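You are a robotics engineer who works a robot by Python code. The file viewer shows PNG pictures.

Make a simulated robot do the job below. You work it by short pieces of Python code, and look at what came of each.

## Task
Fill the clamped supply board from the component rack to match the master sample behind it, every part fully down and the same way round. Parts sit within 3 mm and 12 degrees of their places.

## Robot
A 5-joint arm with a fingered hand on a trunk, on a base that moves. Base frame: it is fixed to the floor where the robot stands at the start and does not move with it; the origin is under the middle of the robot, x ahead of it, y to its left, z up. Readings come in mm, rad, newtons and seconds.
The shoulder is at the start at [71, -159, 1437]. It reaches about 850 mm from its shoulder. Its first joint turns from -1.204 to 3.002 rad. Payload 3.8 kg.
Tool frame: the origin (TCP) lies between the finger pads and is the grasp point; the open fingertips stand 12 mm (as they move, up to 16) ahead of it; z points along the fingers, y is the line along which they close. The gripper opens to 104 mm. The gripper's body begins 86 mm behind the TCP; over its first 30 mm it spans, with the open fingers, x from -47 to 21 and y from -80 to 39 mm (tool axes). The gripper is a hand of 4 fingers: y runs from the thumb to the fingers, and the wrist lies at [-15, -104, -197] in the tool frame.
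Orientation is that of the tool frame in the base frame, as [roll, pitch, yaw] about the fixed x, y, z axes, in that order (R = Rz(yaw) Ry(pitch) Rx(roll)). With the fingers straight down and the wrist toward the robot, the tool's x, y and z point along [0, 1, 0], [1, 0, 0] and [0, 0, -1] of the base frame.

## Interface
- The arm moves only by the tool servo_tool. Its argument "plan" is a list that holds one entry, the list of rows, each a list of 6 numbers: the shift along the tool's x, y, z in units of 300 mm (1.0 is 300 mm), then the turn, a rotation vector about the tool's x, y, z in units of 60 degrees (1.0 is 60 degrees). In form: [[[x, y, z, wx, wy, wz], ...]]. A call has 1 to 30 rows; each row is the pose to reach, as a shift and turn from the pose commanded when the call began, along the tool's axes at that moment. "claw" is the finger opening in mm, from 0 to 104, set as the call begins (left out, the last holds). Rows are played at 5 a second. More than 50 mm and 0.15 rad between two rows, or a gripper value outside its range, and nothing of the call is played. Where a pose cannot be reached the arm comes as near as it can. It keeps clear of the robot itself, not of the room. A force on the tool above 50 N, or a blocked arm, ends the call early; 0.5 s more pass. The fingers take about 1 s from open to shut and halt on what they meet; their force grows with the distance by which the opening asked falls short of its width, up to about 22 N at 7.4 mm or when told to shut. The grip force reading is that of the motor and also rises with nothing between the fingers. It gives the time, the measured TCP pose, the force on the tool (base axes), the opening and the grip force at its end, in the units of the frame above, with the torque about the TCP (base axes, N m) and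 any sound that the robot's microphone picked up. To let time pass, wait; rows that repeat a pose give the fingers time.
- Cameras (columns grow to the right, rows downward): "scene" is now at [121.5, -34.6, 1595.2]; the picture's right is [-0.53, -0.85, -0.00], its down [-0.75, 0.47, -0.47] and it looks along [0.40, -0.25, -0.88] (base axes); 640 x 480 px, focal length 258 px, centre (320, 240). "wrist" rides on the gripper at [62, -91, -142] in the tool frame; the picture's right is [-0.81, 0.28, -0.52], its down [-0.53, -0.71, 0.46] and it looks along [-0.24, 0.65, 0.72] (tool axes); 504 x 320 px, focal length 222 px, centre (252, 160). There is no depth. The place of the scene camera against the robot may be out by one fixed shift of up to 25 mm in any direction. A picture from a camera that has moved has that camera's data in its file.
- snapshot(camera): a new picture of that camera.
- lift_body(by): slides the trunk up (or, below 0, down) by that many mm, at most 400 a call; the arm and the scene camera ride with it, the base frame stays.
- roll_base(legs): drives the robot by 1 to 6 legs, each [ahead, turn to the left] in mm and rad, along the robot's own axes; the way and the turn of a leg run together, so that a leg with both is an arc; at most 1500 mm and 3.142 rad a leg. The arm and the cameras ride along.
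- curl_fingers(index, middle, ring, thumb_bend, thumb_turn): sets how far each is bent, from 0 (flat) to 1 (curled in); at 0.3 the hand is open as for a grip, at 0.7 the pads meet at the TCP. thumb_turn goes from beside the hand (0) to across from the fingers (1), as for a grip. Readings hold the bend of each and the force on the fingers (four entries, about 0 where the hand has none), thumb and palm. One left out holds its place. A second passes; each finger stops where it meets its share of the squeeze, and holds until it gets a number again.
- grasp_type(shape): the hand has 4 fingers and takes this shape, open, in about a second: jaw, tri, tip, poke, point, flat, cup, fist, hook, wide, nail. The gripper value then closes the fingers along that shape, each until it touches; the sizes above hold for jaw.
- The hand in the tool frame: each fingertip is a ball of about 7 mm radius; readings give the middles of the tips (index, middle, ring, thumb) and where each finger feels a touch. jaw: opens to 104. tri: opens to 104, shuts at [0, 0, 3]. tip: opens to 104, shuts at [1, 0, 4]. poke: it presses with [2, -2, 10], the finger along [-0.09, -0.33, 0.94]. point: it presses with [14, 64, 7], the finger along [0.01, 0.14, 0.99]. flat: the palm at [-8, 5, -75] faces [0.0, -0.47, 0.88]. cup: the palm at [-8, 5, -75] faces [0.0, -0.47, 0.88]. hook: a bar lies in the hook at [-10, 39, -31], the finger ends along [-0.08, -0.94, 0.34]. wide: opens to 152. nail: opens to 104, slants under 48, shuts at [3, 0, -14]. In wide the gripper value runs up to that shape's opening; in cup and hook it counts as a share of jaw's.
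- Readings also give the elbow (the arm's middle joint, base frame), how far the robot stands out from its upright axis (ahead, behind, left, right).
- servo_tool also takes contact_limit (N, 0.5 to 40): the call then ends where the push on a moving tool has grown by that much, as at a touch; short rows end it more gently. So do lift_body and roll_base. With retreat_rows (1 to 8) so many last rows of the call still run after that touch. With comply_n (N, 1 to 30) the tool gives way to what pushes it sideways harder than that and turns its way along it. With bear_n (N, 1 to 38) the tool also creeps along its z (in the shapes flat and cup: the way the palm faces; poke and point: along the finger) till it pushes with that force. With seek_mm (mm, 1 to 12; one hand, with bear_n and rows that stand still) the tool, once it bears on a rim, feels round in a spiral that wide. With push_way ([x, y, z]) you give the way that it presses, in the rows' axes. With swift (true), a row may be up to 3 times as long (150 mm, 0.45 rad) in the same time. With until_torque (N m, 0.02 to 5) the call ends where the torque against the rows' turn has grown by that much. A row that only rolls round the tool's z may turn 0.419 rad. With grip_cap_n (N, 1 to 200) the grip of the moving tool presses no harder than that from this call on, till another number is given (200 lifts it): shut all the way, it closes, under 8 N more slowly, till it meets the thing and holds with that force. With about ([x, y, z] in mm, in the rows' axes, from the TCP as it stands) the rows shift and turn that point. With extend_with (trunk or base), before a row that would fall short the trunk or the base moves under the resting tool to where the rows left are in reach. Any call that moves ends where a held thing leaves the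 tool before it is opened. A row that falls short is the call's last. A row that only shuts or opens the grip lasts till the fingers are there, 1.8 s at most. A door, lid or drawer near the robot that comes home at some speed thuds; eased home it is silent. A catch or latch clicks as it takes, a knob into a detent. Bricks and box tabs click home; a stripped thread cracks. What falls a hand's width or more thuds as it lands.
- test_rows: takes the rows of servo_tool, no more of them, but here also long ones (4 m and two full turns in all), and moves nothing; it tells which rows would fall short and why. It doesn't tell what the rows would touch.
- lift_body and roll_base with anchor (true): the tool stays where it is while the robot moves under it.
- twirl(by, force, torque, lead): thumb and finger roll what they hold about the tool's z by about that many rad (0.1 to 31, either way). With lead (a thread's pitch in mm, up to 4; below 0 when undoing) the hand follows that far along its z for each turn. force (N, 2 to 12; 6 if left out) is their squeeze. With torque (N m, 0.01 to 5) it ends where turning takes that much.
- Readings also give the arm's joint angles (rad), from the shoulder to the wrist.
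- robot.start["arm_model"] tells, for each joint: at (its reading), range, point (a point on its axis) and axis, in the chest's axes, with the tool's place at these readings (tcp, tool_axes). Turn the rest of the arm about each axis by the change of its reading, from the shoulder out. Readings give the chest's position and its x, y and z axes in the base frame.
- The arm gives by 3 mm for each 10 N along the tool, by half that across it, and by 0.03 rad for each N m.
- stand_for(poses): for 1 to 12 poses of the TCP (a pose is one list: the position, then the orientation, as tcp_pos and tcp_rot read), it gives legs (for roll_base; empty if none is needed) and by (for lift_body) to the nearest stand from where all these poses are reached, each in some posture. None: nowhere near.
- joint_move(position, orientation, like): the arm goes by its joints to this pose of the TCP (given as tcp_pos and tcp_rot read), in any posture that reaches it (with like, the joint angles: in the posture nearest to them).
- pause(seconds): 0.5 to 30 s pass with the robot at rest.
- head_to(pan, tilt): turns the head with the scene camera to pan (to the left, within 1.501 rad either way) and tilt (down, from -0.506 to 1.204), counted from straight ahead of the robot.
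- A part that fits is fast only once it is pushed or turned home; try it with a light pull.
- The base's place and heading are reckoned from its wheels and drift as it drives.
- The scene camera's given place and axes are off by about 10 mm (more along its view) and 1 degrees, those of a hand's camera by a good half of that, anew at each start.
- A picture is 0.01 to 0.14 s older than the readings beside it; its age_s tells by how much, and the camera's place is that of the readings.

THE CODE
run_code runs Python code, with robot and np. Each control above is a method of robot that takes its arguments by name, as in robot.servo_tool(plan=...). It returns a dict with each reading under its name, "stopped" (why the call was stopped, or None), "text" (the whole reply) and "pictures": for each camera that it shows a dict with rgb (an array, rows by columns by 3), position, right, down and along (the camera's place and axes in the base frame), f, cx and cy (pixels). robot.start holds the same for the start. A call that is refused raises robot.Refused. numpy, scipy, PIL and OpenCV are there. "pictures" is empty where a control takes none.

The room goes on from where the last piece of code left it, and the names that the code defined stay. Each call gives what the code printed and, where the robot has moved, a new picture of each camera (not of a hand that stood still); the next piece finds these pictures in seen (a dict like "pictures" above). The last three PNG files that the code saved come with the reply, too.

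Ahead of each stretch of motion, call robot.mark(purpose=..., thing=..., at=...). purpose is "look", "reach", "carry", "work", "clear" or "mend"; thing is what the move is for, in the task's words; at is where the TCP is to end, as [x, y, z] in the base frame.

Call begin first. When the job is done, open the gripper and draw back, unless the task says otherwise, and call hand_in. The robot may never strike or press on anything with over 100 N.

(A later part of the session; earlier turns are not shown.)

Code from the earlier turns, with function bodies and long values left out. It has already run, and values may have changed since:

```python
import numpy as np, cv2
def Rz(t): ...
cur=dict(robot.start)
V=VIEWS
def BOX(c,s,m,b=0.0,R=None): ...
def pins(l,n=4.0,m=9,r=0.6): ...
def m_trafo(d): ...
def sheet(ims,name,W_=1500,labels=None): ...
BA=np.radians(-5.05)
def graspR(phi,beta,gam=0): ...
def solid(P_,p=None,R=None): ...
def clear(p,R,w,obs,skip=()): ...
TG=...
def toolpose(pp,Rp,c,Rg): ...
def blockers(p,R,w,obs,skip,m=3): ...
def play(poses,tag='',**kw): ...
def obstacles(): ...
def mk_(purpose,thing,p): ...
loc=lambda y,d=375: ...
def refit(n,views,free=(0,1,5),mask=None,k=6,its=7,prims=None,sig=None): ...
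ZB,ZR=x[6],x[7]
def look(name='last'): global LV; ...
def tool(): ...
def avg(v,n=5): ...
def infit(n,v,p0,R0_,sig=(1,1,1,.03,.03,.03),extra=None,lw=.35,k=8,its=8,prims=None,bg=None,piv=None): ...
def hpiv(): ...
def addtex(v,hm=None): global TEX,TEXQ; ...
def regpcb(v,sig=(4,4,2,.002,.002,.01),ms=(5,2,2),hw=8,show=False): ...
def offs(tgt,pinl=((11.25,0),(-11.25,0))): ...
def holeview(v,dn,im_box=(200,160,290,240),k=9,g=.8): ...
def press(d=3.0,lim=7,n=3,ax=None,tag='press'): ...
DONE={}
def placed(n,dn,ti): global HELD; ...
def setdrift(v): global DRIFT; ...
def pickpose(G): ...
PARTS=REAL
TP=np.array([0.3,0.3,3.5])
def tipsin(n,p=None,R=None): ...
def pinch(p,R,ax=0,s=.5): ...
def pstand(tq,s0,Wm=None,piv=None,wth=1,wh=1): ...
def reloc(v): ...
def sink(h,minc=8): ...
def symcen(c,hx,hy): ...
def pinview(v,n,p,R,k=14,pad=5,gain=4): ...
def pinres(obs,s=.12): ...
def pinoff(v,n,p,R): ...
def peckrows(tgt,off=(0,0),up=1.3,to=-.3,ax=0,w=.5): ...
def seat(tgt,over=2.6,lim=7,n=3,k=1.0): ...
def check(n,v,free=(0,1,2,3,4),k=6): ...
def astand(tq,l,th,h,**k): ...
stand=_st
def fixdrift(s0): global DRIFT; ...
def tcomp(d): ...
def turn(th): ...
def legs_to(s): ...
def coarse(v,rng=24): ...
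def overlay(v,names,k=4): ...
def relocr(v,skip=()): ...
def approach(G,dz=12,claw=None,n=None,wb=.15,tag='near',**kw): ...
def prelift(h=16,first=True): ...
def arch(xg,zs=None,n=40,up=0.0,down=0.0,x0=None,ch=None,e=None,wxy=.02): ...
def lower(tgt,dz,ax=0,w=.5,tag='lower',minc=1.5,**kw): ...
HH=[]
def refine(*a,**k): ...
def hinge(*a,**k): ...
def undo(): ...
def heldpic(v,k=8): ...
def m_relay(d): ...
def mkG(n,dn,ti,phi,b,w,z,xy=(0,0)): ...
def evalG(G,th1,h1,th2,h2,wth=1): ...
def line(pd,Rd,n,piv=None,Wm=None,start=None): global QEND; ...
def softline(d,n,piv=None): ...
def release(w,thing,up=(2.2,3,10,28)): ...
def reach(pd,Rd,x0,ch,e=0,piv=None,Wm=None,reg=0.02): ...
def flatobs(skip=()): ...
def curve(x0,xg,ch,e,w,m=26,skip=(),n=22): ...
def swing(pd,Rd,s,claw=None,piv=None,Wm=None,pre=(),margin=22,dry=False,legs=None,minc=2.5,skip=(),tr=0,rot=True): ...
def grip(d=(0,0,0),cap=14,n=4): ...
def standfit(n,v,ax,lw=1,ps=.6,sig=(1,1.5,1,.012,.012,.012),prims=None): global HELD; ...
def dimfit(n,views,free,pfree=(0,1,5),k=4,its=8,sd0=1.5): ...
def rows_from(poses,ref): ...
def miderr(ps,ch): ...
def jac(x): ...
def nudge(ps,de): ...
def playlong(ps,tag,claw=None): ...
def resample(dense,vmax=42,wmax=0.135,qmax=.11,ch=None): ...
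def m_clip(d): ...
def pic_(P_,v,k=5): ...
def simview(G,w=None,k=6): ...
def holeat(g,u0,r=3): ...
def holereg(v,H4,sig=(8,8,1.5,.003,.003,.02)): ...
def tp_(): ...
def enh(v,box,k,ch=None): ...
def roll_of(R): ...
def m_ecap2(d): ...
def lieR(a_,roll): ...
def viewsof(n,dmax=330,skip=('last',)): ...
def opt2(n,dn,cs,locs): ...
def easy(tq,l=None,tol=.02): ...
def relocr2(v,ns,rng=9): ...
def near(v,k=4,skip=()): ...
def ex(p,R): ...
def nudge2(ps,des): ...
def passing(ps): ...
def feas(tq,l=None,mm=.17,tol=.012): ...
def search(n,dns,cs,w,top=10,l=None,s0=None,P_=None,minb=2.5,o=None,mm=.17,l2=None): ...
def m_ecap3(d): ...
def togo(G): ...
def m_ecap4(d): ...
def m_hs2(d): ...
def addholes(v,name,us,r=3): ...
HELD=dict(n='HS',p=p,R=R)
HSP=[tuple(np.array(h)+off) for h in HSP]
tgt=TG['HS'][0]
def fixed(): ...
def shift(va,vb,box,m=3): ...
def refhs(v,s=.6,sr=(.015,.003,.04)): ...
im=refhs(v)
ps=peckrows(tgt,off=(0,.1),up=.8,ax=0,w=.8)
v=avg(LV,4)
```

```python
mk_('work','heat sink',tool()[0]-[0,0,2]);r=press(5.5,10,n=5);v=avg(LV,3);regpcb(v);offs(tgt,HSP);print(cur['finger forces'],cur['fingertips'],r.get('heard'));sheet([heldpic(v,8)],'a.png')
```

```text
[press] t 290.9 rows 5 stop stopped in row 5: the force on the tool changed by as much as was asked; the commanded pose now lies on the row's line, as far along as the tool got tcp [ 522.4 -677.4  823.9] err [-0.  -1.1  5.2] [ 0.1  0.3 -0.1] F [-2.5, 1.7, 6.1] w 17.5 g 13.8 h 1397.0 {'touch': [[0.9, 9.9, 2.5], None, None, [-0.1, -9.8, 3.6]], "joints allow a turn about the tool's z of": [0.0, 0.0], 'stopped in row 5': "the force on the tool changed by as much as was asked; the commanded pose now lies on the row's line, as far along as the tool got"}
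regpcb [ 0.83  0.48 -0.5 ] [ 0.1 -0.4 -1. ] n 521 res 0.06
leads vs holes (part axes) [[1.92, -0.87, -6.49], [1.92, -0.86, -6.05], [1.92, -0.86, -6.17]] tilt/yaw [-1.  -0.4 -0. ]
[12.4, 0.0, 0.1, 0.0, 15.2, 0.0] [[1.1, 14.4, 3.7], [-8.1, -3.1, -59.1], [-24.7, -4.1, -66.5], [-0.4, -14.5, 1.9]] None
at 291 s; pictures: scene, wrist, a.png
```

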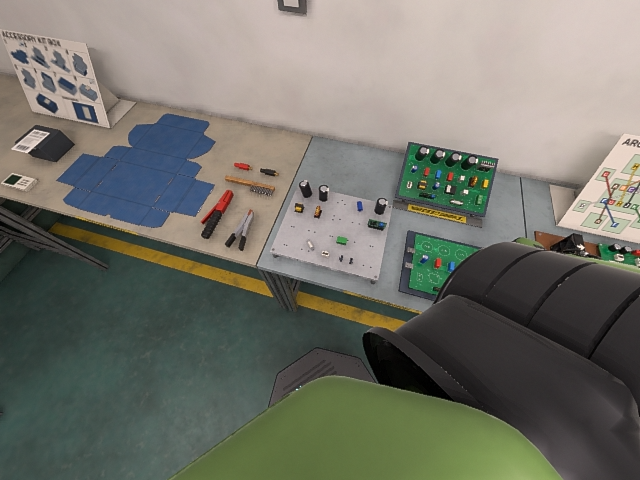

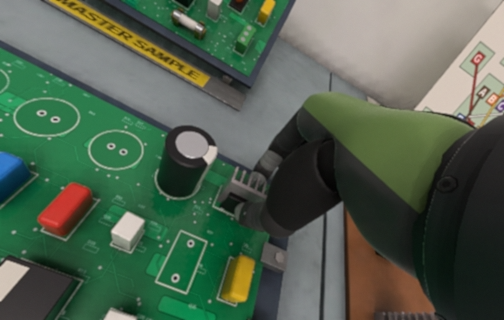

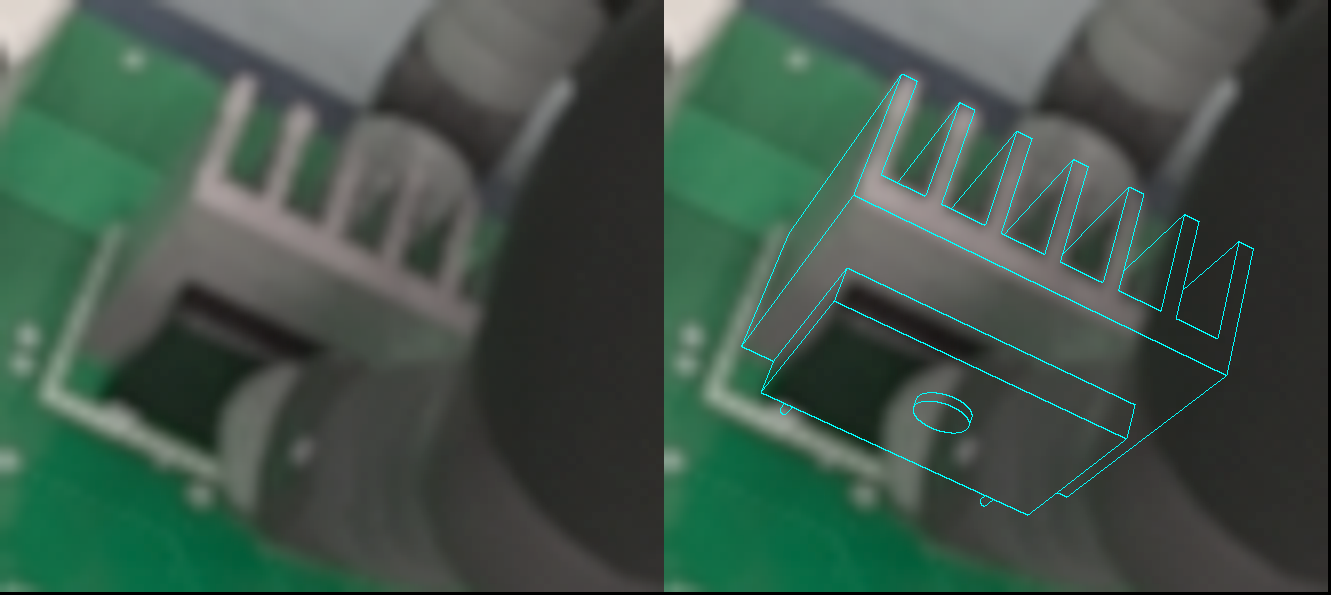

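```python
placed('HS','HS',0);release(32,'heat sink',up=(1.5,3,16,38));v=avg(LV,4);regpcb(v);setdrift(v);V['HSc']=v
sheet(check('HS',v,k=6,free=(0,1,2,5))+overlay(v,['HS','CC','FY','WB'],6),'a.png');addtex(v)
```

```text
[release] t 292.2 rows 4 stop None tcp [ 522.1 -677.2  858.5] err [-1.3  0.3 -2.7] [ 0.1  0.1 -0. ] F [0.3, -0.8, 0.6] w 33.1 g 0.1 h 1396.2 {"joints allow a turn about the tool's z of": [0.0, 0.0]}
regpcb [1.18 0.73 0.12] [ 0.2 -0.8 -0.6] n 408 res 0.05
drift [2.8 4.6] 0.67 stand (-24,-243,43.5,1396)
HS refit [ 0.02  0.23 -0.07 -0.86] sd [0.09 0.04 0.17 0.24] rms 6.9
at 292 s; pictures: scene, wrist, a.png
```

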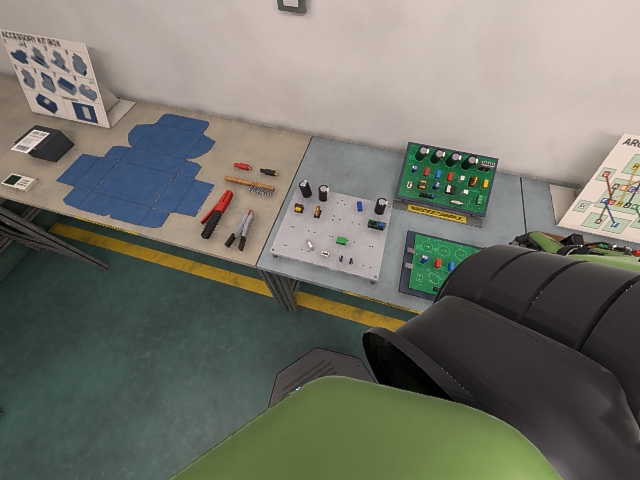

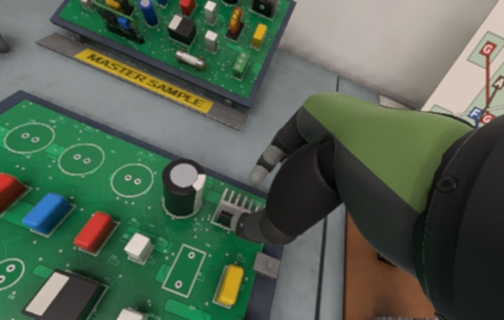

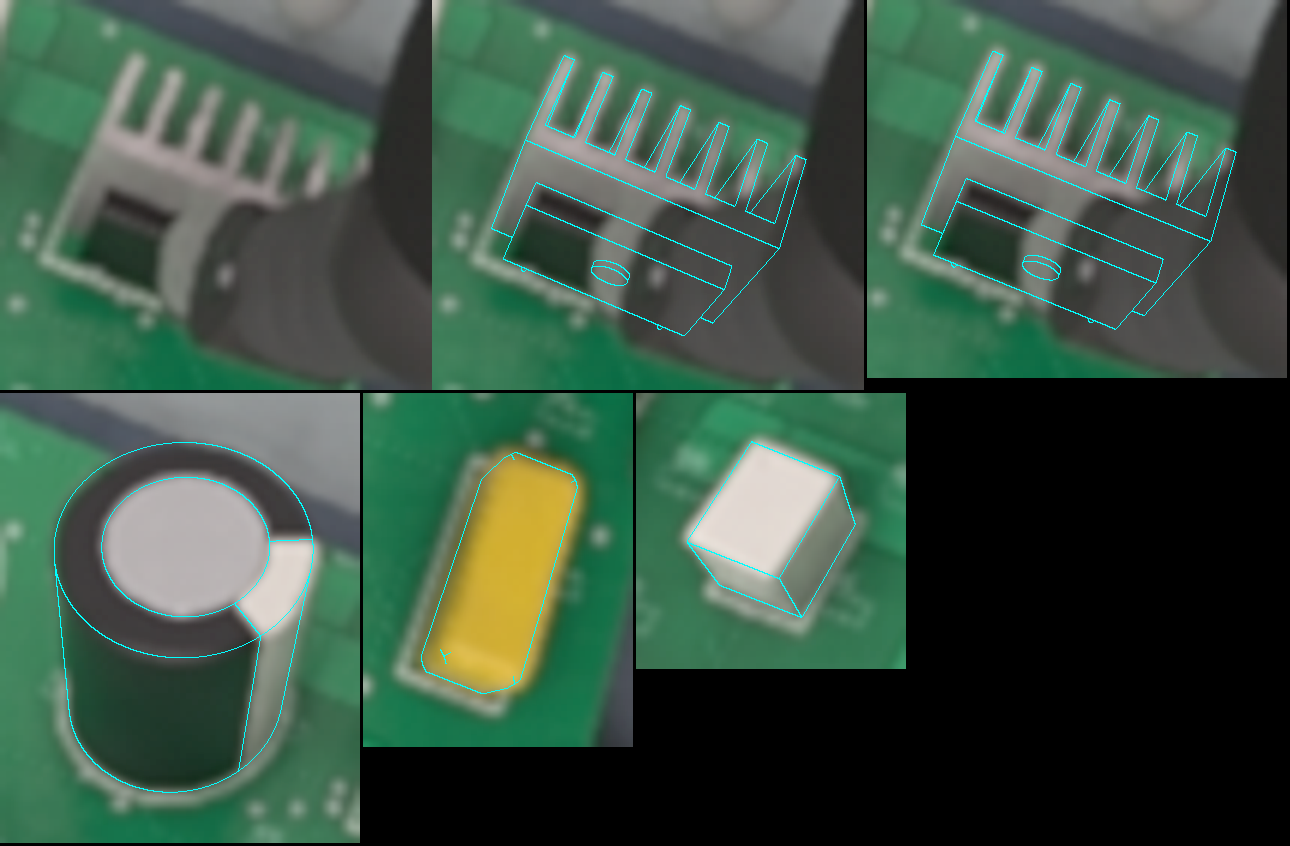

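```python
THS=np.radians(np.arange(-20,125,1.));HSS=np.arange(1050,1476,5.);THM,HM_=np.meshgrid(THS,HSS,indexing='ij')
print('TB');search('TB',['TB'],[((0,3.9,13),0,b) for b in range(20,70,5)]+[((0,3.9,13),180,-b) for b in range(20,80,5)],30,top=6,mm=.1)
print('E2');search('E2',['EB'],[((1.2,0,24),-90,b) for b in range(20,70,5)]+[((1.2,0,24),90,-b) for b in range(20,80,5)],17,top=6,mm=.1)
for dn,c,phis in(('TB',(0,3.9,13),(0,180)),('EB',(1.2,0,24),(-90,90))):
  o=obstacles()
  for phi,sg in zip(phis,(1,-1)):
    for b in(20,30,40,50,60):
        tq=toolpose(*TG[dn][0],np.array(c,float),graspR(phi,sg*b));B=feas(tq,mm=.1);k=B[3].argmax() if len(B[0]) else None
        print(dn,phi,sg*b,clear(*tq,37 if dn=='TB' else 24,o,('pcb',))[:2],'' if k is None else (B[0][k].round(),B[1][k],B[3][k].round(2),B[2][k].round(2),round(jac(B[2][k]),3)))
```

```text
TB
19.4 TB ti0 phi0 b45 z13 pick 80,1260 [-1.06  1.27  0.99  1.3   1.63] (28.4, 'CD') place 14,1180 [-0.62  1.26  2.19 -1.49  0.9 ] (5.6, 'pcb')
E2
TB 0 20 (11.1, 'FY') (np.float64(9.0), np.float64(1405.0), np.float64(0.76), array([-0.29,  0.64,  1.45, -0.66,  0.48]), np.float64(0.129))
TB 0 30 (11.7, 'FY') (np.float64(9.0), np.float64(1280.0), np.float64(0.39), array([-0.41,  0.87,  1.91, -1.1 ,  0.59]), np.float64(0.092))
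TB 0 40 (12.2, 'FY') (np.float64(14.0), np.float64(1210.0), np.float64(0.18), array([-0.63,  1.2 ,  2.12, -1.36,  0.91]), np.float64(0.049))
TB 0 50 (12.2, 'WA') 
TB 0 60 (8.2, 'WA') 
TB 180 -20 (7.2, 'FY') 
TB 180 -30 (7.4, 'clips') 
TB 180 -40 (0.6, 'clips') (np.float64(23.0), np.float64(1380.0), np.float64(0.15), array([ 0.38,  0.55,  0.51, -1.74, -2.85]), np.float64(0.07))
TB 180 -50 (-5.3, 'clips') (np.float64(29.0), np.float64(1365.0), np.float64(0.21), array([ 0.28,  0.6 ,  0.54, -1.79, -2.71]), np.float64(0.076))
TB 180 -60 (-8.1, 'clips') (np.float64(35.0), np.float64(1350.0), np.float64(0.15), array([ 0.23,  0.63,  0.45, -1.79, -2.58]), np.float64(0.077))
EB -90 20 (6.1, 'FB') (np.float64(26.0), np.float64(1300.0), np.float64(0.23), array([-0.63,  0.93,  2.07, -1.23,  1.08]), np.float64(0.077))
EB -90 30 (6.0, 'FB') (np.float64(39.0), np.float64(1285.0), np.float64(0.17), array([-1.  ,  1.23,  2.13, -1.4 ,  1.59]), np.float64(0.047))
EB -90 40 (5.6, 'FB') (np.float64(45.0), np.float64(1275.0), np.float64(0.17), array([-1.03,  1.18,  2.13, -1.58,  1.54]), np.float64(0.066))
EB -90 50 (4.8, 'FB') (np.float64(49.0), np.float64(1255.0), np.float64(0.17), array([-1.01,  1.13,  2.13, -1.77,  1.44]), np.float64(0.086))
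EB -90 60 (4.1, 'FB') (np.float64(58.0), np.float64(1250.0), np.float64(0.11), array([-1.09,  1.06,  2.07, -1.87,  1.45]), np.float64(0.107))
EB 90 -20 (4.6, 'FB') 
EB 90 -30 (4.2, 'FB') (np.float64(21.0), np.float64(1415.0), np.float64(0.2), array([ 0.52,  0.34,  0.5 , -1.8 , -2.8 ]), np.float64(0.049))
EB 90 -40 (3.4, 'FB') (np.float64(29.0), np.float64(1410.0), np.float64(0.18), array([ 0.45,  0.41,  0.48, -1.82, -2.66]), np.float64(0.055))
EB 90 -50 (2.5, 'FB') (np.float64(36.0), np.float64(1395.0), np.float64(0.14), array([ 0.38,  0.47,  0.46, -1.86, -2.54]), np.float64(0.06))
EB 90 -60 (1.5, 'socket')
at 292 s; pictures: none, as the robot has not moved
```

```python
def best(tq,l,mm=.05):
    B=feas(tq,np.array(l,float),mm=mm)
    if not len(B[0]):return '      -      '
    k=B[3].argmax();return f'{B[3][k]:.2f} {B[0][k]:3.0f},{B[1][k]:.0f}'
for dn,c,phi in(('TB',(0,3.9,13),0),('EB',(1.2,0,24),-90)):
    tq=toolpose(*TG[dn][0],np.array(c,float),graspR(phi,44));print(dn,[-25,-75,-125,-175])
    for y in(-150,-200,-245,-300,-350,-400,-450):print(y,' | '.join(best(tq,(x,y)) for x in(-25+(y+245)*.088,-75,-125,-175)))
tp=toolpose(PARTS['TB']['p'],PARTS['TB']['R'],np.array([0,3.9,13]),graspR(0,44));print('TB pick')
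for y in(-150,-200,-245,-300,-350,-400,-450):print(y,' | '.join(best(tp,(x,y)) for x in(-25+(y+245)*.088,-75,-125,-175)))
```

```text
TB [-25, -75, -125, -175]
-150 0.37   3,1200 | 0.52   4,1195 | 0.63   3,1160 | 0.68   4,1115
-200 0.23   9,1190 | 0.38  11,1195 | 0.50  11,1180 | 0.59  10,1130
-245 0.14  15,1190 | 0.28  18,1205 | 0.41  17,1185 | 0.51  16,1150
-300 0.08  25,1205 | 0.22  26,1215 | 0.35  25,1205 | 0.44  23,1165
-350 0.12  39,1240 | 0.23  43,1270 | 0.33  49,1310 | 0.43  56,1350
-400 0.11  48,1250 | 0.26  49,1270 | 0.38  52,1305 | 0.48  59,1355
-450 0.15  59,1270 | 0.28  57,1285 | 0.43  56,1305 | 0.52  63,1360
EB [-25, -75, -125, -175]
-150 0.12  24,1215 | 0.29  24,1215 | 0.41  23,1195 | 0.48  22,1155
-200 0.16  38,1255 | 0.28  45,1300 | 0.38  50,1335 | 0.48  59,1380
-245 0.18  47,1270 | 0.33  48,1295 | 0.43  54,1340 | 0.52  63,1390
-300 0.20  57,1285 | 0.37  55,1305 | 0.47  59,1345 | 0.58  78,1445
-350 0.25  65,1305 | 0.38  97,1475 | 0.51  90,1475 | 0.63  75,1430
-400 0.38  99,1475 | 0.46  94,1475 | 0.59  89,1475 | 0.69  80,1445
-450 0.48  97,1475 | 0.55  93,1475 | 0.67  89,1475 | 0.69  81,1440
TB pick
-150 0.09  96,1245 | 0.13  84,1185 |       -       |       -      
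-200 0.14  99,1260 | 0.17  86,1205 |       -       |       -      
-245 0.17 100,1270 | 0.20  90,1215 |       -       |       -      
-300 0.21  94,1275 | 0.17  89,1220 |       -       |       -      
-350 0.27  98,1275 | 0.16  92,1220 |       -       |       -      
-400 0.27  99,1265 | 0.15  95,1215 |       -       |       -      
-450 0.27 103,1255 | 0.15  99,1205 |       -       |       -
at 292 s; pictures: none, as the robot has not moved
```

```python
P2=PARTS['E2'];c=np.array([1.2,0,24.]);o=obstacles();Ls=[loc(y,360) for y in(200,100,0,-100,-200,-300,-400,-500)]
for phi,bs in((90,(-45,-52,-60,-68)),(-90,(50,58,64))):
    for b in bs:
        tp=toolpose(P2['p'],P2['R'],c,graspR(phi,b));tq=toolpose(*TG['EB'][0],c,graspR(phi,b))
        print(phi,b,'pick ',clear(*tp,25,o,('E2','rack'))[:2],' | '.join(best(tp,l) for l in Ls));print('      place',clear(*tq,22,o,('E2',)),' | '.join(best(tq,l) for l in Ls))
```

```text
90 -45 pick  (17.2, 'CD') 0.19  42,1175 | 0.17  47,1240 | 0.09  52,1260 | 0.07  60,1265 |       -       |       -       |       -       |       -      
      place (3.5, 'FB', 13) 0.17  17,1090 |       -       | 0.06  22,1340 | 0.19  25,1380 | 0.19  30,1410 | 0.14  33,1415 | 0.08  37,1405 |       -      
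90 -52 pick  (14.3, 'CD') 0.28  38,1225 | 0.25  43,1280 | 0.20  49,1305 | 0.15  56,1305 |       -       |       -       |       -       |       -      
      place (2.8, 'FB', 13) 0.08  17,1070 |       -       | 0.16  26,1335 | 0.21  30,1375 | 0.13  34,1395 | 0.11  38,1405 | 0.05  41,1390 |       -      
90 -60 pick  (11.6, 'CD') 0.36  33,1265 | 0.33  39,1320 | 0.28  45,1340 | 0.24  52,1345 | 0.15  59,1320 | 0.07  68,1275 |       -       |       -      
      place (1.5, 'socket', 39)       -       | 0.10  27,1255 | 0.21  30,1315 | 0.18  35,1360 | 0.12  40,1385 |       -       |       -       |       -      
90 -68 pick  (9.6, 'CD') 0.44  29,1300 | 0.41  35,1345 | 0.39  43,1375 | 0.33  50,1380 | 0.25  57,1360 | 0.16  65,1325 | 0.07  75,1250 |       -      
      place (-4.0, 'socket', 39)       -       | 0.21  29,1230 | 0.19  34,1300 | 0.14  39,1340 | 0.06  43,1360 |       -       |       -       |       -      
-90 50 pick  (21.8, 'CD')       -       |       -       |       -       |       -       |       -       |       -       |       -       |       -      
      place (5.5, 'FB', 1) 0.69 -11,1285 | 0.63 -11,1185 | 0.25   2,1155 | 0.06  15,1165 | 0.10  41,1235 | 0.15  61,1270 | 0.37  98,1450 | 0.51 100,1475
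-90 58 pick  (19.7, 'CD')       -       |       -       |       -       |       -       |       -       |       -       |       -       |       -      
      place (4.9, 'FB', 1) 0.76 -19,1145 | 0.44  -9,1095 | 0.14   2,1090 |       -       | 0.10  45,1220 | 0.14  97,1390 | 0.42  99,1440 | 0.47 102,1475
-90 64 pick  (18.0, 'CD')       -       |       -       |       -       |       -       |       -       |       -       |       -       |       -      
      place (4.5, 'FB', 1) 0.70 -19,1050 | 0.26  -6,1050 |       -       |       -       | 0.06  50,1215 | 0.18  97,1380 | 0.39 100,1425 | 0.40 103,1460
at 292 s; pictures: none, as the robot has not moved
```

```python
def m_conn2(d):
    L,Wd,H,pl,pw,lw_,lt,z0,z1=d[:9]
    return [BOX((0,0,H/2),(L,Wd,H),lambda X,n:np.where((n[:,2]>.5)&(np.abs(X[:,0])<pl/2)&(np.abs(X[:,1])<pw/2),1,np.where(n[:,2]>.5,2,0))),BOX((0,-Wd/2-lt/2,(z0+z1)/2),(lw_,lt,z1-z0),lambda X,n:np.where(n[:,2]>.5,2,0))]+pins([(6,0),(-6,0)])
PARTS['CN'].update(mk=m_conn2,d=np.array([21,11.5,15.5,16.5,7,8,2,4,12.]),p=np.array([436.5,-145.5,ZR]),R=Rz(BA+np.pi/2))
ims=dimfit('CN',['WAm','r4','RLd','RLg'],[0,1,2,3,4,5,6,7,8],pfree=(0,1,5),k=7,its=10,sd0=1.2);print(PARTS['CN']['p'],np.degrees(np.arctan2(PARTS['CN']['R'][1,0],PARTS['CN']['R'][0,0])))
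print(viewsof('TR'));ims+=overlay(V['HSh'],['TR'],5)+overlay(V['HSl'],['TR','TO'],5)+overlay(V['r3'],['TR'],5)+overlay(V['r4'],['TR'],5)+overlay(V['WAh'],['TR'],5)+overlay(V['FBh'],['KD'],5)+overlay(V['r2'],['KD'],5)+overlay(V['RLd'],['KD','TO'],5)
sheet(ims,'a.png')
```

```text
CN pose [-1.12  0.84  0.  ] d [21.9 12.  13.8 17.7  6.6  7.2  2.5  4.  13. ] rms 6.7
[ 435.38 -144.66  826.1 ] 85.03160596307995
[(208, 'HSd0'), (226, 'HSl'), (237, 'r3'), (249, 'HSh'), (279, 'WAh'), (289, 'r4')]
at 292 s; pictures: a.png
```

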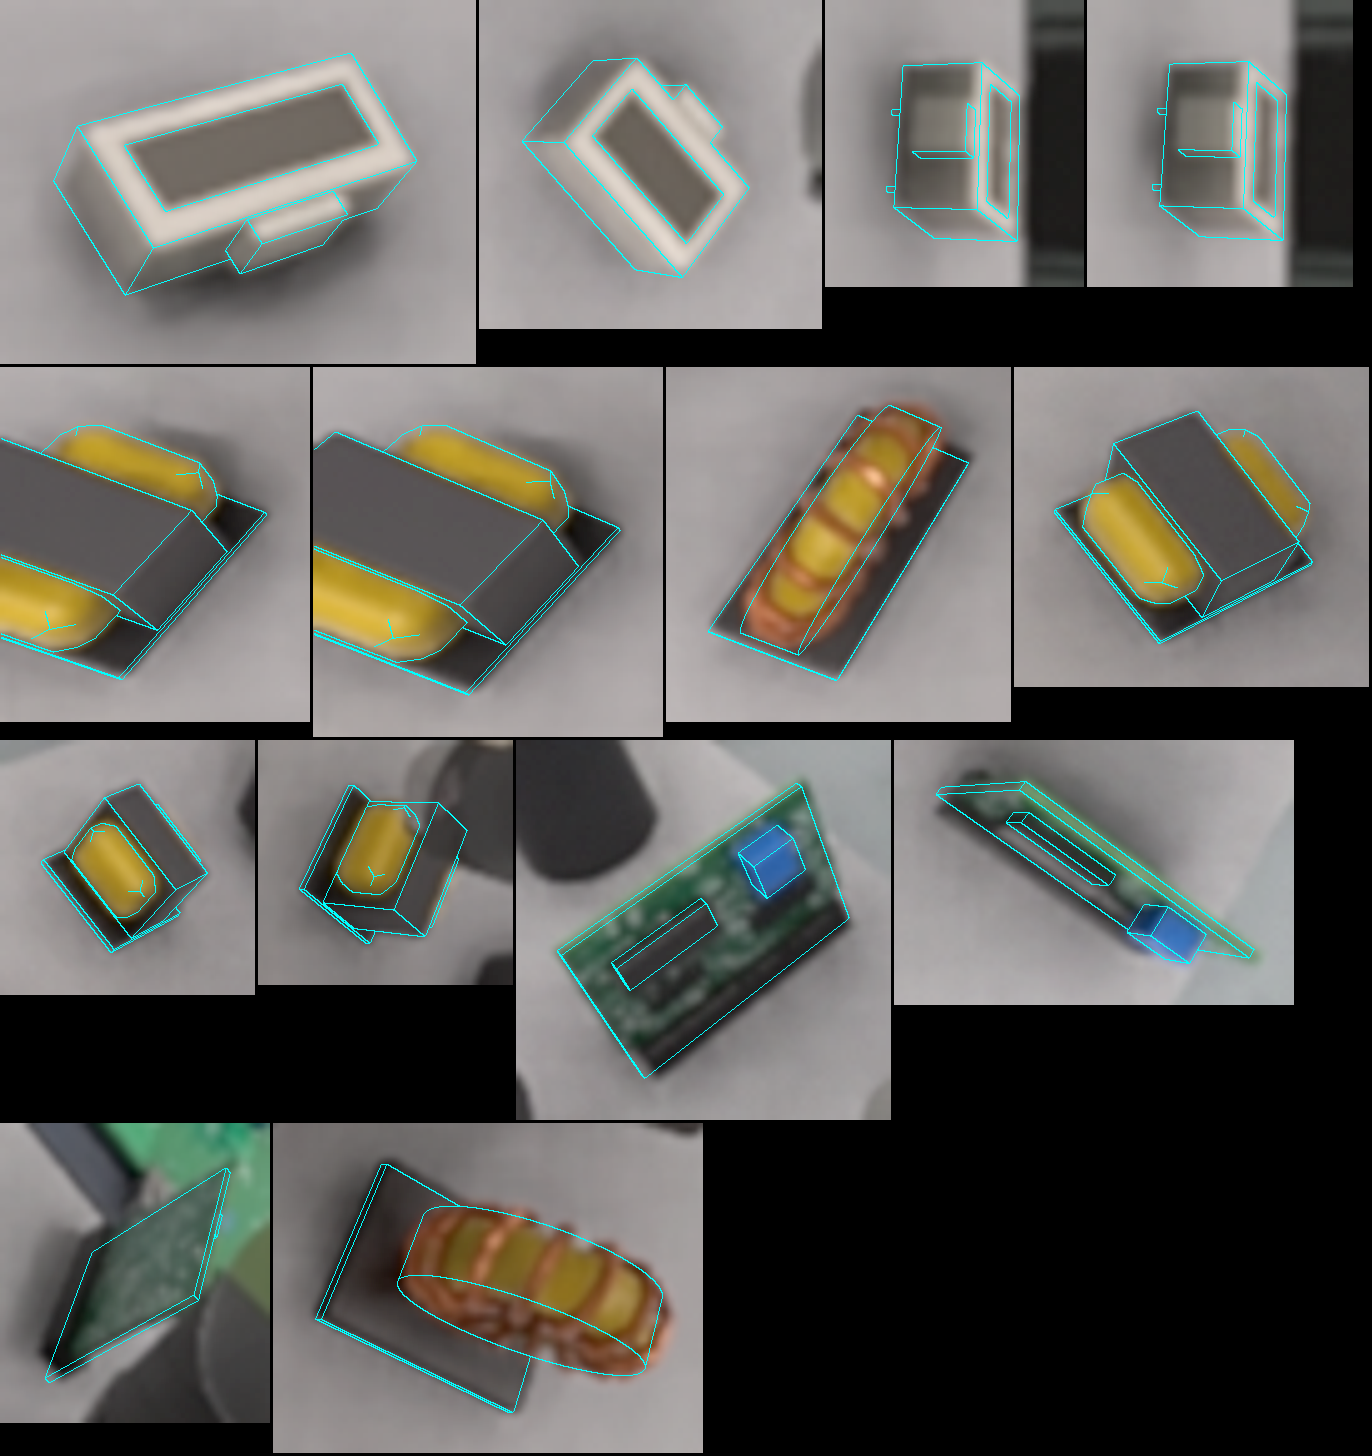

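```python
import inspect
np.set_printoptions(precision=1,suppress=True,linewidth=160)
from scipy.spatial.transform import Rotation as Rot
for n in PARTS:
    P=PARTS[n]
    print(n,P['mk'].__name__ if hasattr(P['mk'],'__name__') else P['mk'],np.round(P['d'],1) if not isinstance(P['d'],dict) else P['d'],np.round(P['p'],1),np.round(Rot.from_matrix(P['R']).as_euler('xyz',degrees=True),1), 'DONE' if n in DONE else '')
for d in TG:
    print(d,[(np.round(p,1).tolist(),round(float(Rot.from_matrix(R).as_euler('xyz',degrees=True)[2]),1)) for p,R in TG[d]])
print(DONE)
print(list(V.keys()))
```

```text
CA m_ecap4 [17.1 49.6 11.1  8.8 10. ] [651.6 -42.  829.4] [ 0.8 16.6 70.7] 
CB m_ecap4 [17.1 49.6 11.1  8.8 10. ] [650.8 -98.2 826.3] [ 0.2  0.2 -6.1] 
CD m_ecap4 [17.1 49.6 11.1  8.8 10. ] [ 633.9 -293.1  825.9] [-0.2  0.1 -6.1] 
CC m_ecap4 [17.1 49.6 11.1  8.8 10. ] [ 527.4 -618.9  800. ] [ 0.   0.  -5.1] DONE
RL m_relay [25.5 31.1 19.9  3.4 14.3] [ 430.7 -576.3  800. ] [ 0.   0.  -5.1] DONE
TR m_trafo [25.8 27.1  1.6 12.3 26.4 24.3 26.  20.1 15.  14. ] [586.8 -27.4 826.1] [-0.3  0.4 -4.9] 
TO m_toro [32.7 19.   1.4 15.9  7.8 18.4] [580.6 -92.3 826.2] [ 0.3 -0.  -4.7] 
HS m_hs2 [40.3  3.4 36.4 11.8 32.6  4.  24.2 -2.5  1.7 13.9] [ 520.6 -674.5  800. ] [ 0.   0.  -5.1] DONE
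CN m_conn2 [21.9 12.  13.8 17.7  6.6  7.2  2.5  4.  13. ] [ 435.4 -144.7  826.1] [ 0.  0. 85.] 
WA m_white [13.2 12.1 25.1] [ 426.7 -622.1  800. ] [ 0.   0.  84.9] DONE
FB m_film [26.2 11.  19.7] [ 479.3 -528.2  800. ] [ 0.   0.  -5.1] DONE
FY m_film [26.2 11.  19.7] [ 465.3 -683.7  800. ] [ 0.   0.  -5.1] DONE
RA m_film [26.2 11.  19.7] [ 482.6 -488.3  800. ] [ 0.   0.  -5.1] DONE
RB m_film [26.2 11.  19.7] [ 475.6 -568.1  800. ] [  0.    0.  174.9] DONE
TB m_term [30.3 11.  20.2] [ 482.7 -185.7  831.6] [90.   0.  86.8] 
WB m_white [13.2 12.1 25.1] [ 472.4 -605.1  800. ] [  0.    0.  174.9] DONE
E1 m_ecap2 [ 8.2 30.8  6.   7.5  7.5] [ 486.4 -445.5  800. ] [  0.    0.  174.9] DONE
E2 m_ecap2 [ 8.2 30.8  6.   7.5  7.5] [ 618.  -229.1  834.4] [-166.6  -90.     0. ] 
FU m_fuse [ 5.  37.3 20.9] [460.2 -93.  831.1] [  0.   -0.  -51.7] 
KD m_card [  5.4  53.8  41.9   0.5 -14.6  32.8  10.5  29.9] [ 563.  -286.   825.6] [-0.   0.2 -5.2] 
C1 [([541.5, -460.4, 800.0], -5.1)]
C2 [([536.7, -513.2, 800.0], -5.1)]
C3 [([532.0, -566.0, 800.0], -5.1)]
C4 [([527.4, -618.9, 800.0], -5.1)]
HS [([520.6, -674.5, 800.0], -5.1)]
EA [([486.4, -445.5, 800.0], 174.9)]
EB [([435.2, -526.4, 800.0], 84.9)]
R1 [([482.6, -488.3, 800.0], -5.1), ([482.6, -488.3, 800.0], 174.9)]
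R2 [([475.6, -568.1, 800.0], -5.1), ([475.6, -568.1, 800.0], 174.9)]
FB [([479.1, -528.2, 800.0], -5.1), ([479.1, -528.2, 800.0], 174.9)]
FY [([465.3, -683.7, 800.0], -5.1), ([465.3, -683.7, 800.0], 174.9)]
W1 [([472.4, -605.1, 800.0], -5.1), ([472.4, -605.1, 800.0], 174.9)]
W2 [([426.7, -622.1, 800.0], 84.9), ([426.7, -622.1, 800.0], -95.1)]
TO [([468.9, -644.9, 800.0], -5.1), ([468.9, -644.9, 800.0], 174.9)]
TR [([434.9, -481.2, 800.0], -5.1), ([434.9, -481.2, 800.0], 174.9)]
CN [([429.8, -437.6, 800.0], -5.1)]
RL [([430.7, -576.3, 800.0], -5.1)]
TB [([408.2, -672.6, 800.0], -5.1)]
KD [([399.2, -503.8, 801.0], -5.1)]
FU [([389.6, -602.8, 809.0], -5.1), ([389.6, -602.8, 809.0], 174.9)]
{'FB': 'FB', 'FY': 'FY', 'RB': 'R2', 'RL': 'RL', 'WA': 'W2', 'RA': 'R1', 'WB': 'W1', 'E1': 'EA', 'CC': 'C4', 'HS': 'HS'}
['s0', 'w0', 'b1', 'm1', 'b2', 'r1', 'r2', 'r3', 'r4', 'last', 'FBh', 'FBd', 'FBd2', 'FBg', 'FBp', 'FBc', 'FYh', 'FYg0', 'FYd', 'FYg', 'FYa', 'FYp', 'RBh', 'RBd', 'RBg', 'RBl', 'RBp', 'RLh', 'RLd', 'RLg', 'RLl', 'RLp', 'WAh', 'WAd', 'WAg', 'WAl', 'WAm', 'WAp0', 'WAp', 'WAc', 'RAh', 'RAd', 'RAg', 'RAp0', 'RAp', 'RAs', 'RAc', 'WBh', 'WBd0', 'WBs', 'WBd', 'WBg', 'WBp0', 'WBp', 'WBc', 'E1h', 'E1d', 'E1g', 'E1p0', 'E1p', 'E1c', 'CCh', 'CCd', 'CCg', 'CCp0', 'CCp', 'CCc', 'HSh', 'HSd0', 'HSd', 'HSg', 'HSl', 'HSp0', 'HSp', 'HSc']
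at 292 s; pictures: none, as the robot has not moved
```

```python
from PIL import Image
a=robot.snapshot(camera='scene')['pictures']['scene']['rgb'];b=robot.snapshot(camera='wrist')['pictures']['wrist']['rgb']
Image.fromarray(a).resize((1280,960),Image.LANCZOS).save('a.png');Image.fromarray(b).resize((1260,800),Image.LANCZOS).save('b.png')
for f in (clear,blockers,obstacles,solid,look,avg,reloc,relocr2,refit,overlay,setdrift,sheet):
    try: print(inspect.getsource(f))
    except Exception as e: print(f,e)
```

```text
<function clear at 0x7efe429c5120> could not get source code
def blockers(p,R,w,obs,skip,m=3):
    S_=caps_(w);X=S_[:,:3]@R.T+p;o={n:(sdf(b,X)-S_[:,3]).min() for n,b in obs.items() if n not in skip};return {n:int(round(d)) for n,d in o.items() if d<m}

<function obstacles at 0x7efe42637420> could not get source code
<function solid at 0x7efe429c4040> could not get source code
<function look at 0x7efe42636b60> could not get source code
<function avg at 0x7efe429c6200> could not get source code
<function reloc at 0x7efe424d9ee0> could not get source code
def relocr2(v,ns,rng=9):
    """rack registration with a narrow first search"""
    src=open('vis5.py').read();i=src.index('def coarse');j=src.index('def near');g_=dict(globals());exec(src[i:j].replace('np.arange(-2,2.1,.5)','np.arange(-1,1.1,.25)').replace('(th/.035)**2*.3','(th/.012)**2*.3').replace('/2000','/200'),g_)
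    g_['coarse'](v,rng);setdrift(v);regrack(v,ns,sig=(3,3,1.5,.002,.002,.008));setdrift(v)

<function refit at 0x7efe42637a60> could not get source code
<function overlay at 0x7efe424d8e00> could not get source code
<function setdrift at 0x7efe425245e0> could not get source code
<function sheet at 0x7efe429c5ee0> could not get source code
at 292 s; pictures: a.png, b.png
```

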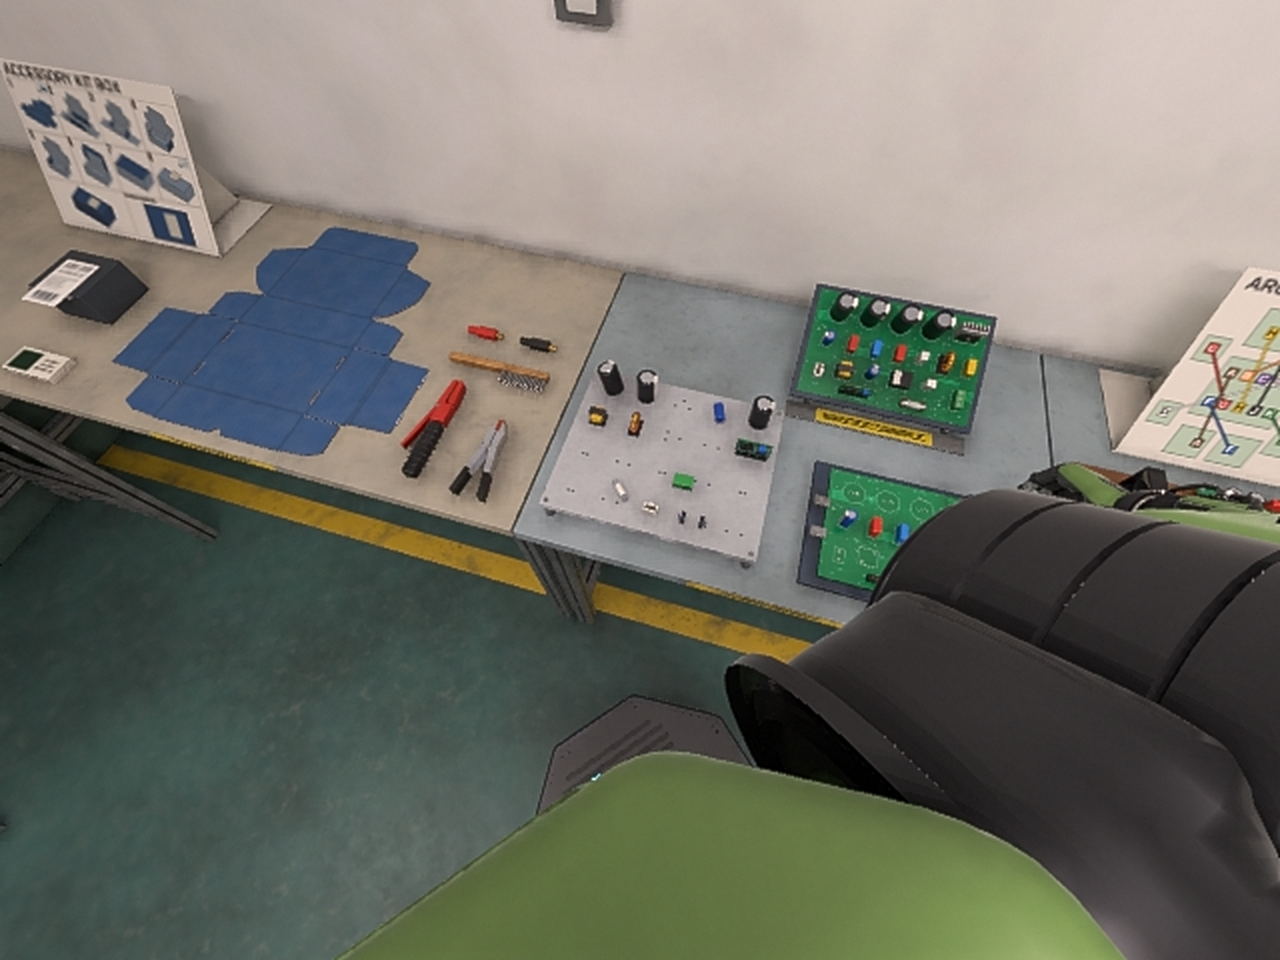

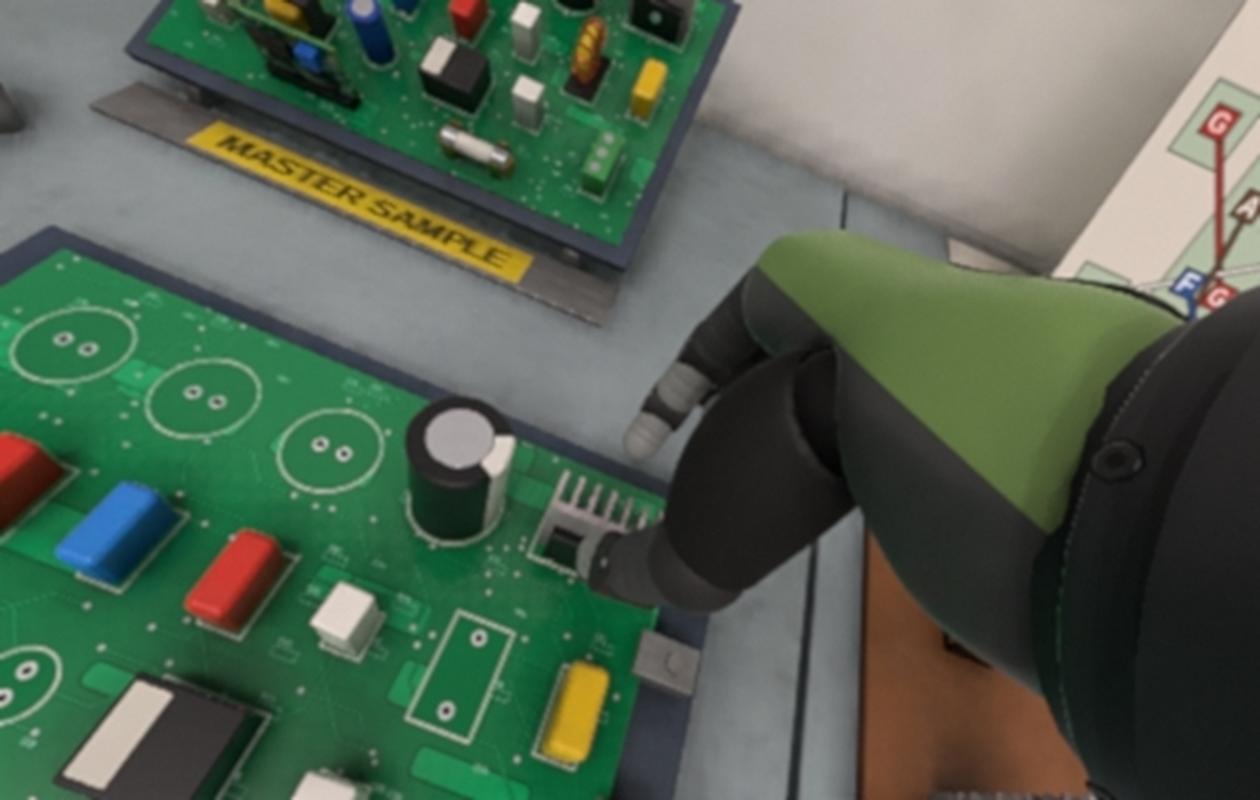

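```python
import os,glob
np.set_printoptions(precision=2,suppress=True,linewidth=170)
DEST=dict(TO='TO',TB='TB',E2='EB',TR='TR',CN='CN',CD='C3',CB='C2',CA='C1',KD='KD',FU='FU')
def obs_with(placed_):
    o=obstacles()
    for n in placed_:o[n]=solid(PARTS[n],*TG[DEST[n]][0])
    return o
L0=stand()[:2].copy();L1=loc(-95,370);print(L0,L1,TP,np.degrees(THM).min(),np.degrees(THM).max(),HM_.min(),HM_.max())
import time;t=time.time()
for l in (L0,L1):
    print('== l',l)
    print('TR');search('TR',['TR'],[((0,0,z),phi,b) for z in(14,) for phi in(0,90,180,270) for b in(-30,-15,0,15,30,45)],26,3,l=l,o=obs_with(['E2']))
    print('CN');search('CN',['CN'],[((0,0,z),phi,b) for z in(10.5,) for phi in(0,90,180,270) for b in(-30,-15,0,15,30,45)],14,3,l=l,o=obs_with(['E2']))
    print('CN long');search('CN',['CN'],[((0,0,z),phi,b) for z in(10.5,) for phi in(0,180) for b in(-30,-15,0,15,30,45)],22,3,l=l,o=obs_with(['E2']))
print(time.time()-t)
```

```text
[ -23.75 -243.38] [ -4.25 -95.  ] [0.3 0.3 3.5] -20.0 124.0 1050.0 1475.0
== l [ -23.75 -243.38]
TR
CN
9.7 CN ti0 phi0 b0 z10 pick 74,1380 [-0.98  1.09  1.76 -0.06  0.93] (12.0, 'cradle') place 26,1380 [-0.5   0.58  1.83 -0.84  0.95] (3.0, 'pcb')
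10.7 CN ti0 phi0 b-15 z10 pick 88,1415 [-1.03  0.94  1.35  0.44  1.13] (11.5, 'cradle') place 33,1415 [-0.65  0.69  1.6  -0.36  1.34] (2.9, 'pcb')
11.3 CN ti0 phi0 b-30 z10 pick 97,1395 [-1.03  0.86  1.02  0.9   1.33] (10.5, 'cradle') place 33,1395 [-0.71  0.76  1.51 -0.02  1.58] (2.8, 'pcb')
CN long
9.7 CN ti0 phi0 b0 z10 pick 74,1380 [-0.98  1.09  1.76 -0.06  0.93] (9.7, 'cradle') place 26,1380 [-0.5   0.58  1.83 -0.84  0.95] (3.0, 'pcb')
10.7 CN ti0 phi0 b-15 z10 pick 88,1415 [-1.03  0.94  1.35  0.44  1.13] (9.6, 'cradle') place 33,1415 [-0.65  0.69  1.6  -0.36  1.34] (2.9, 'pcb')
11.3 CN ti0 phi0 b-30 z10 pick 97,1395 [-1.03  0.86  1.02  0.9   1.33] (8.6, 'cradle') place 33,1395 [-0.71  0.76  1.51 -0.02  1.58] (2.8, 'pcb')
== l [ -4.25 -95.  ]
TR
CN
8.1 CN ti0 phi0 b15 z10 pick 49,1345 [-0.99  1.13  1.99 -0.21  0.47] (11.7, 'cradle') place 20,1345 [-0.63  0.87  1.85 -0.88  1.  ] (3.1, 'pcb')
8.6 CN ti0 phi270 b-15 z10 pick 32,1335 [-0.52  0.46  2.13 -0.99  1.09] (18.7, 'cradle') place 31,1400 [-0.53  0.68  1.62 -1.39  2.55] (2.9, 'pcb')
10.4 CN ti0 phi0 b0 z10 pick 76,1455 [-1.03  0.77  1.34  0.37  0.63] (12.0, 'cradle') place 29,1455 [-0.62  0.73  1.3  -0.25  1.16] (3.0, 'pcb')
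CN long
8.1 CN ti0 phi0 b15 z10 pick 49,1345 [-0.99  1.13  1.99 -0.21  0.47] (9.6, 'cradle') place 20,1345 [-0.63  0.87  1.85 -0.88  1.  ] (3.1, 'pcb')
10.4 CN ti0 phi0 b0 z10 pick 76,1455 [-1.03  0.77  1.34  0.37  0.63] (9.7, 'cradle') place 29,1455 [-0.62  0.73  1.3  -0.25  1.16] (3.0, 'pcb')
11.9 CN ti0 phi0 b-15 z10 pick 96,1455 [-1.    0.58  0.79  0.93  0.89] (9.6, 'cradle') place 37,1475 [-0.63  0.7   0.91  0.28  1.4 ] (2.9, 'pcb')
5.3233482837677
at 292 s; pictures: none, as the robot has not moved
```

```python
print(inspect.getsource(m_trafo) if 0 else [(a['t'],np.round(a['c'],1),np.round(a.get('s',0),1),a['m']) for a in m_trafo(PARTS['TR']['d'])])
o=obs_with(['E2'])
for z in (14,18,22):
  for phi in (0,90,180,270):
    for b in (-20,0,20):
        G=mkG('TR','TR',0,phi,b,26,z);tp=pickpose(G);tq=toolpose(*TG['TR'][0],G['c'],G['Rg']);tq2=toolpose(*TG['TR'][1],G['c'],G['Rg'])
        print(z,phi,b,blockers(*tp,35,o,('TR',),4),blockers(*tq,33,o,('TR',),4),best(tp,L0),best(tq,L0),best(tq2,L0),'|',best(tp,L1),best(tq,L1),best(tq2,L1))
print(viewsof('TR'))
```

```text
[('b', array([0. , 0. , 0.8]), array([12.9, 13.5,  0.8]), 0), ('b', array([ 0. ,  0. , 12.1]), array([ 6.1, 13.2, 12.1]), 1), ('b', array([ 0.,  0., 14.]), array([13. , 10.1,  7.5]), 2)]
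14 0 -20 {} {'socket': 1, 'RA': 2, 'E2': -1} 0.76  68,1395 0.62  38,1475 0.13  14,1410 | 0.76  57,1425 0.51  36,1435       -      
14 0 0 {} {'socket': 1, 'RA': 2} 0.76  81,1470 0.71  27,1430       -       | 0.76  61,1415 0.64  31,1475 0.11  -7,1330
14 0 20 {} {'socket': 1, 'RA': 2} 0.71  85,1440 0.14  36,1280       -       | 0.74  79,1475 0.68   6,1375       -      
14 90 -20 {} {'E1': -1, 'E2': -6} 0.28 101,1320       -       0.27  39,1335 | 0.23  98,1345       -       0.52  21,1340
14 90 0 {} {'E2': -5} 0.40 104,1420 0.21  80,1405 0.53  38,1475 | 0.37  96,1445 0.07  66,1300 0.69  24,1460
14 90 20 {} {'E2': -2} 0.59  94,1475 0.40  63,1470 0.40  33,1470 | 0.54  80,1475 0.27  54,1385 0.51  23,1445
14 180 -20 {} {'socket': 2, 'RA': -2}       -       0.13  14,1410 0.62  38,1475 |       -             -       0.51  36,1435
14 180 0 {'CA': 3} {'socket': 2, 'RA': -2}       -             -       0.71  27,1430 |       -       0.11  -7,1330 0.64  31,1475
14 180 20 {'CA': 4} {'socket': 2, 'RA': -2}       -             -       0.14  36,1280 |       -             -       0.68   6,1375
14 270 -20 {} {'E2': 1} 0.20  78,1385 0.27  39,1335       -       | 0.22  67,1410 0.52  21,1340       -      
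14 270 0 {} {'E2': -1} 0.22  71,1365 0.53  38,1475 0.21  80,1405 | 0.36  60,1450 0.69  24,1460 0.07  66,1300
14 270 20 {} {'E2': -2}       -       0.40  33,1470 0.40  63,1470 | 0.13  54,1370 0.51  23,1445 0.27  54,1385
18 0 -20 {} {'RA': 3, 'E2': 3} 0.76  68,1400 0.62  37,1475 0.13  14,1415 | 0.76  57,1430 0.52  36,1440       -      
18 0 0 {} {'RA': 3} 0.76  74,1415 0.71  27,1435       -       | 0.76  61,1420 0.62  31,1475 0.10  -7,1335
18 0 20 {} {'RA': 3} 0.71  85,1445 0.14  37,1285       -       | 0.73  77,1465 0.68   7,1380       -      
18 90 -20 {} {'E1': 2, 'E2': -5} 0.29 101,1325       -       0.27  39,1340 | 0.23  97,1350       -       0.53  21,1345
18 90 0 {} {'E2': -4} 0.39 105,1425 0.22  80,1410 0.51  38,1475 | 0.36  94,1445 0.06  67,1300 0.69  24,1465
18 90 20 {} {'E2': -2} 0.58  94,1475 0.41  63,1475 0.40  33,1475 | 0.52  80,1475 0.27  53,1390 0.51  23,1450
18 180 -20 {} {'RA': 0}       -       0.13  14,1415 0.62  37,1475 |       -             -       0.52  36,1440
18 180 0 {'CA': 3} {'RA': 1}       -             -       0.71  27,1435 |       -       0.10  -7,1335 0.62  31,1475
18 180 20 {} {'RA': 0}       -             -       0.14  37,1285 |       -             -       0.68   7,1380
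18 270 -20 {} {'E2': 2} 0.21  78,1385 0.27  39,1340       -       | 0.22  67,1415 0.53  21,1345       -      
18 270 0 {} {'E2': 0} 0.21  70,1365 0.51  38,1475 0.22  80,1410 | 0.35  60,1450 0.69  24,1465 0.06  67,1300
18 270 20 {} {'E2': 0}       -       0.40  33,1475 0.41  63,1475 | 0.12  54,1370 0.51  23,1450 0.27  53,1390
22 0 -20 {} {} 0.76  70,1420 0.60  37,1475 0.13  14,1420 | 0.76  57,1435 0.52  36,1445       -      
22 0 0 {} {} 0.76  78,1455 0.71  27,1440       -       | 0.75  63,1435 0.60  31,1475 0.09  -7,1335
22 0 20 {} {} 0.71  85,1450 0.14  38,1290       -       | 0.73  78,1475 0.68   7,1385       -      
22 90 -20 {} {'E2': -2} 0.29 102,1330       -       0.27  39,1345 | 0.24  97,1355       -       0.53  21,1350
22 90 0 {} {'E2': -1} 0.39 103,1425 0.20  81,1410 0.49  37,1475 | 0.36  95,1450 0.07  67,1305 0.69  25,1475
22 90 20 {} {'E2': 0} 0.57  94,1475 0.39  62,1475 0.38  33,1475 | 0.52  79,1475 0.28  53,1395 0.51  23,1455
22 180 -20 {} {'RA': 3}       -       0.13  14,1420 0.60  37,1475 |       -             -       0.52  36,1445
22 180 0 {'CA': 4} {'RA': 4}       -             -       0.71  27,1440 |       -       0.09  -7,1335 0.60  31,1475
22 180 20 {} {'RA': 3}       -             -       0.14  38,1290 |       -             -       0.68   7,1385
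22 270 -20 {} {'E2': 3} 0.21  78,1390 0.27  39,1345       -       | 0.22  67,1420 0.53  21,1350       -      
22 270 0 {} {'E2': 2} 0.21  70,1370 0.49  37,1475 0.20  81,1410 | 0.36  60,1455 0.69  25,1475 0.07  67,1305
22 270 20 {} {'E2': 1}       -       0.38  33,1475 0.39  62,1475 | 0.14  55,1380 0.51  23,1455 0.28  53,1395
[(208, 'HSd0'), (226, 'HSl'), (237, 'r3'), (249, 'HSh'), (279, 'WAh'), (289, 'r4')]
at 292 s; pictures: none, as the robot has not moved
```

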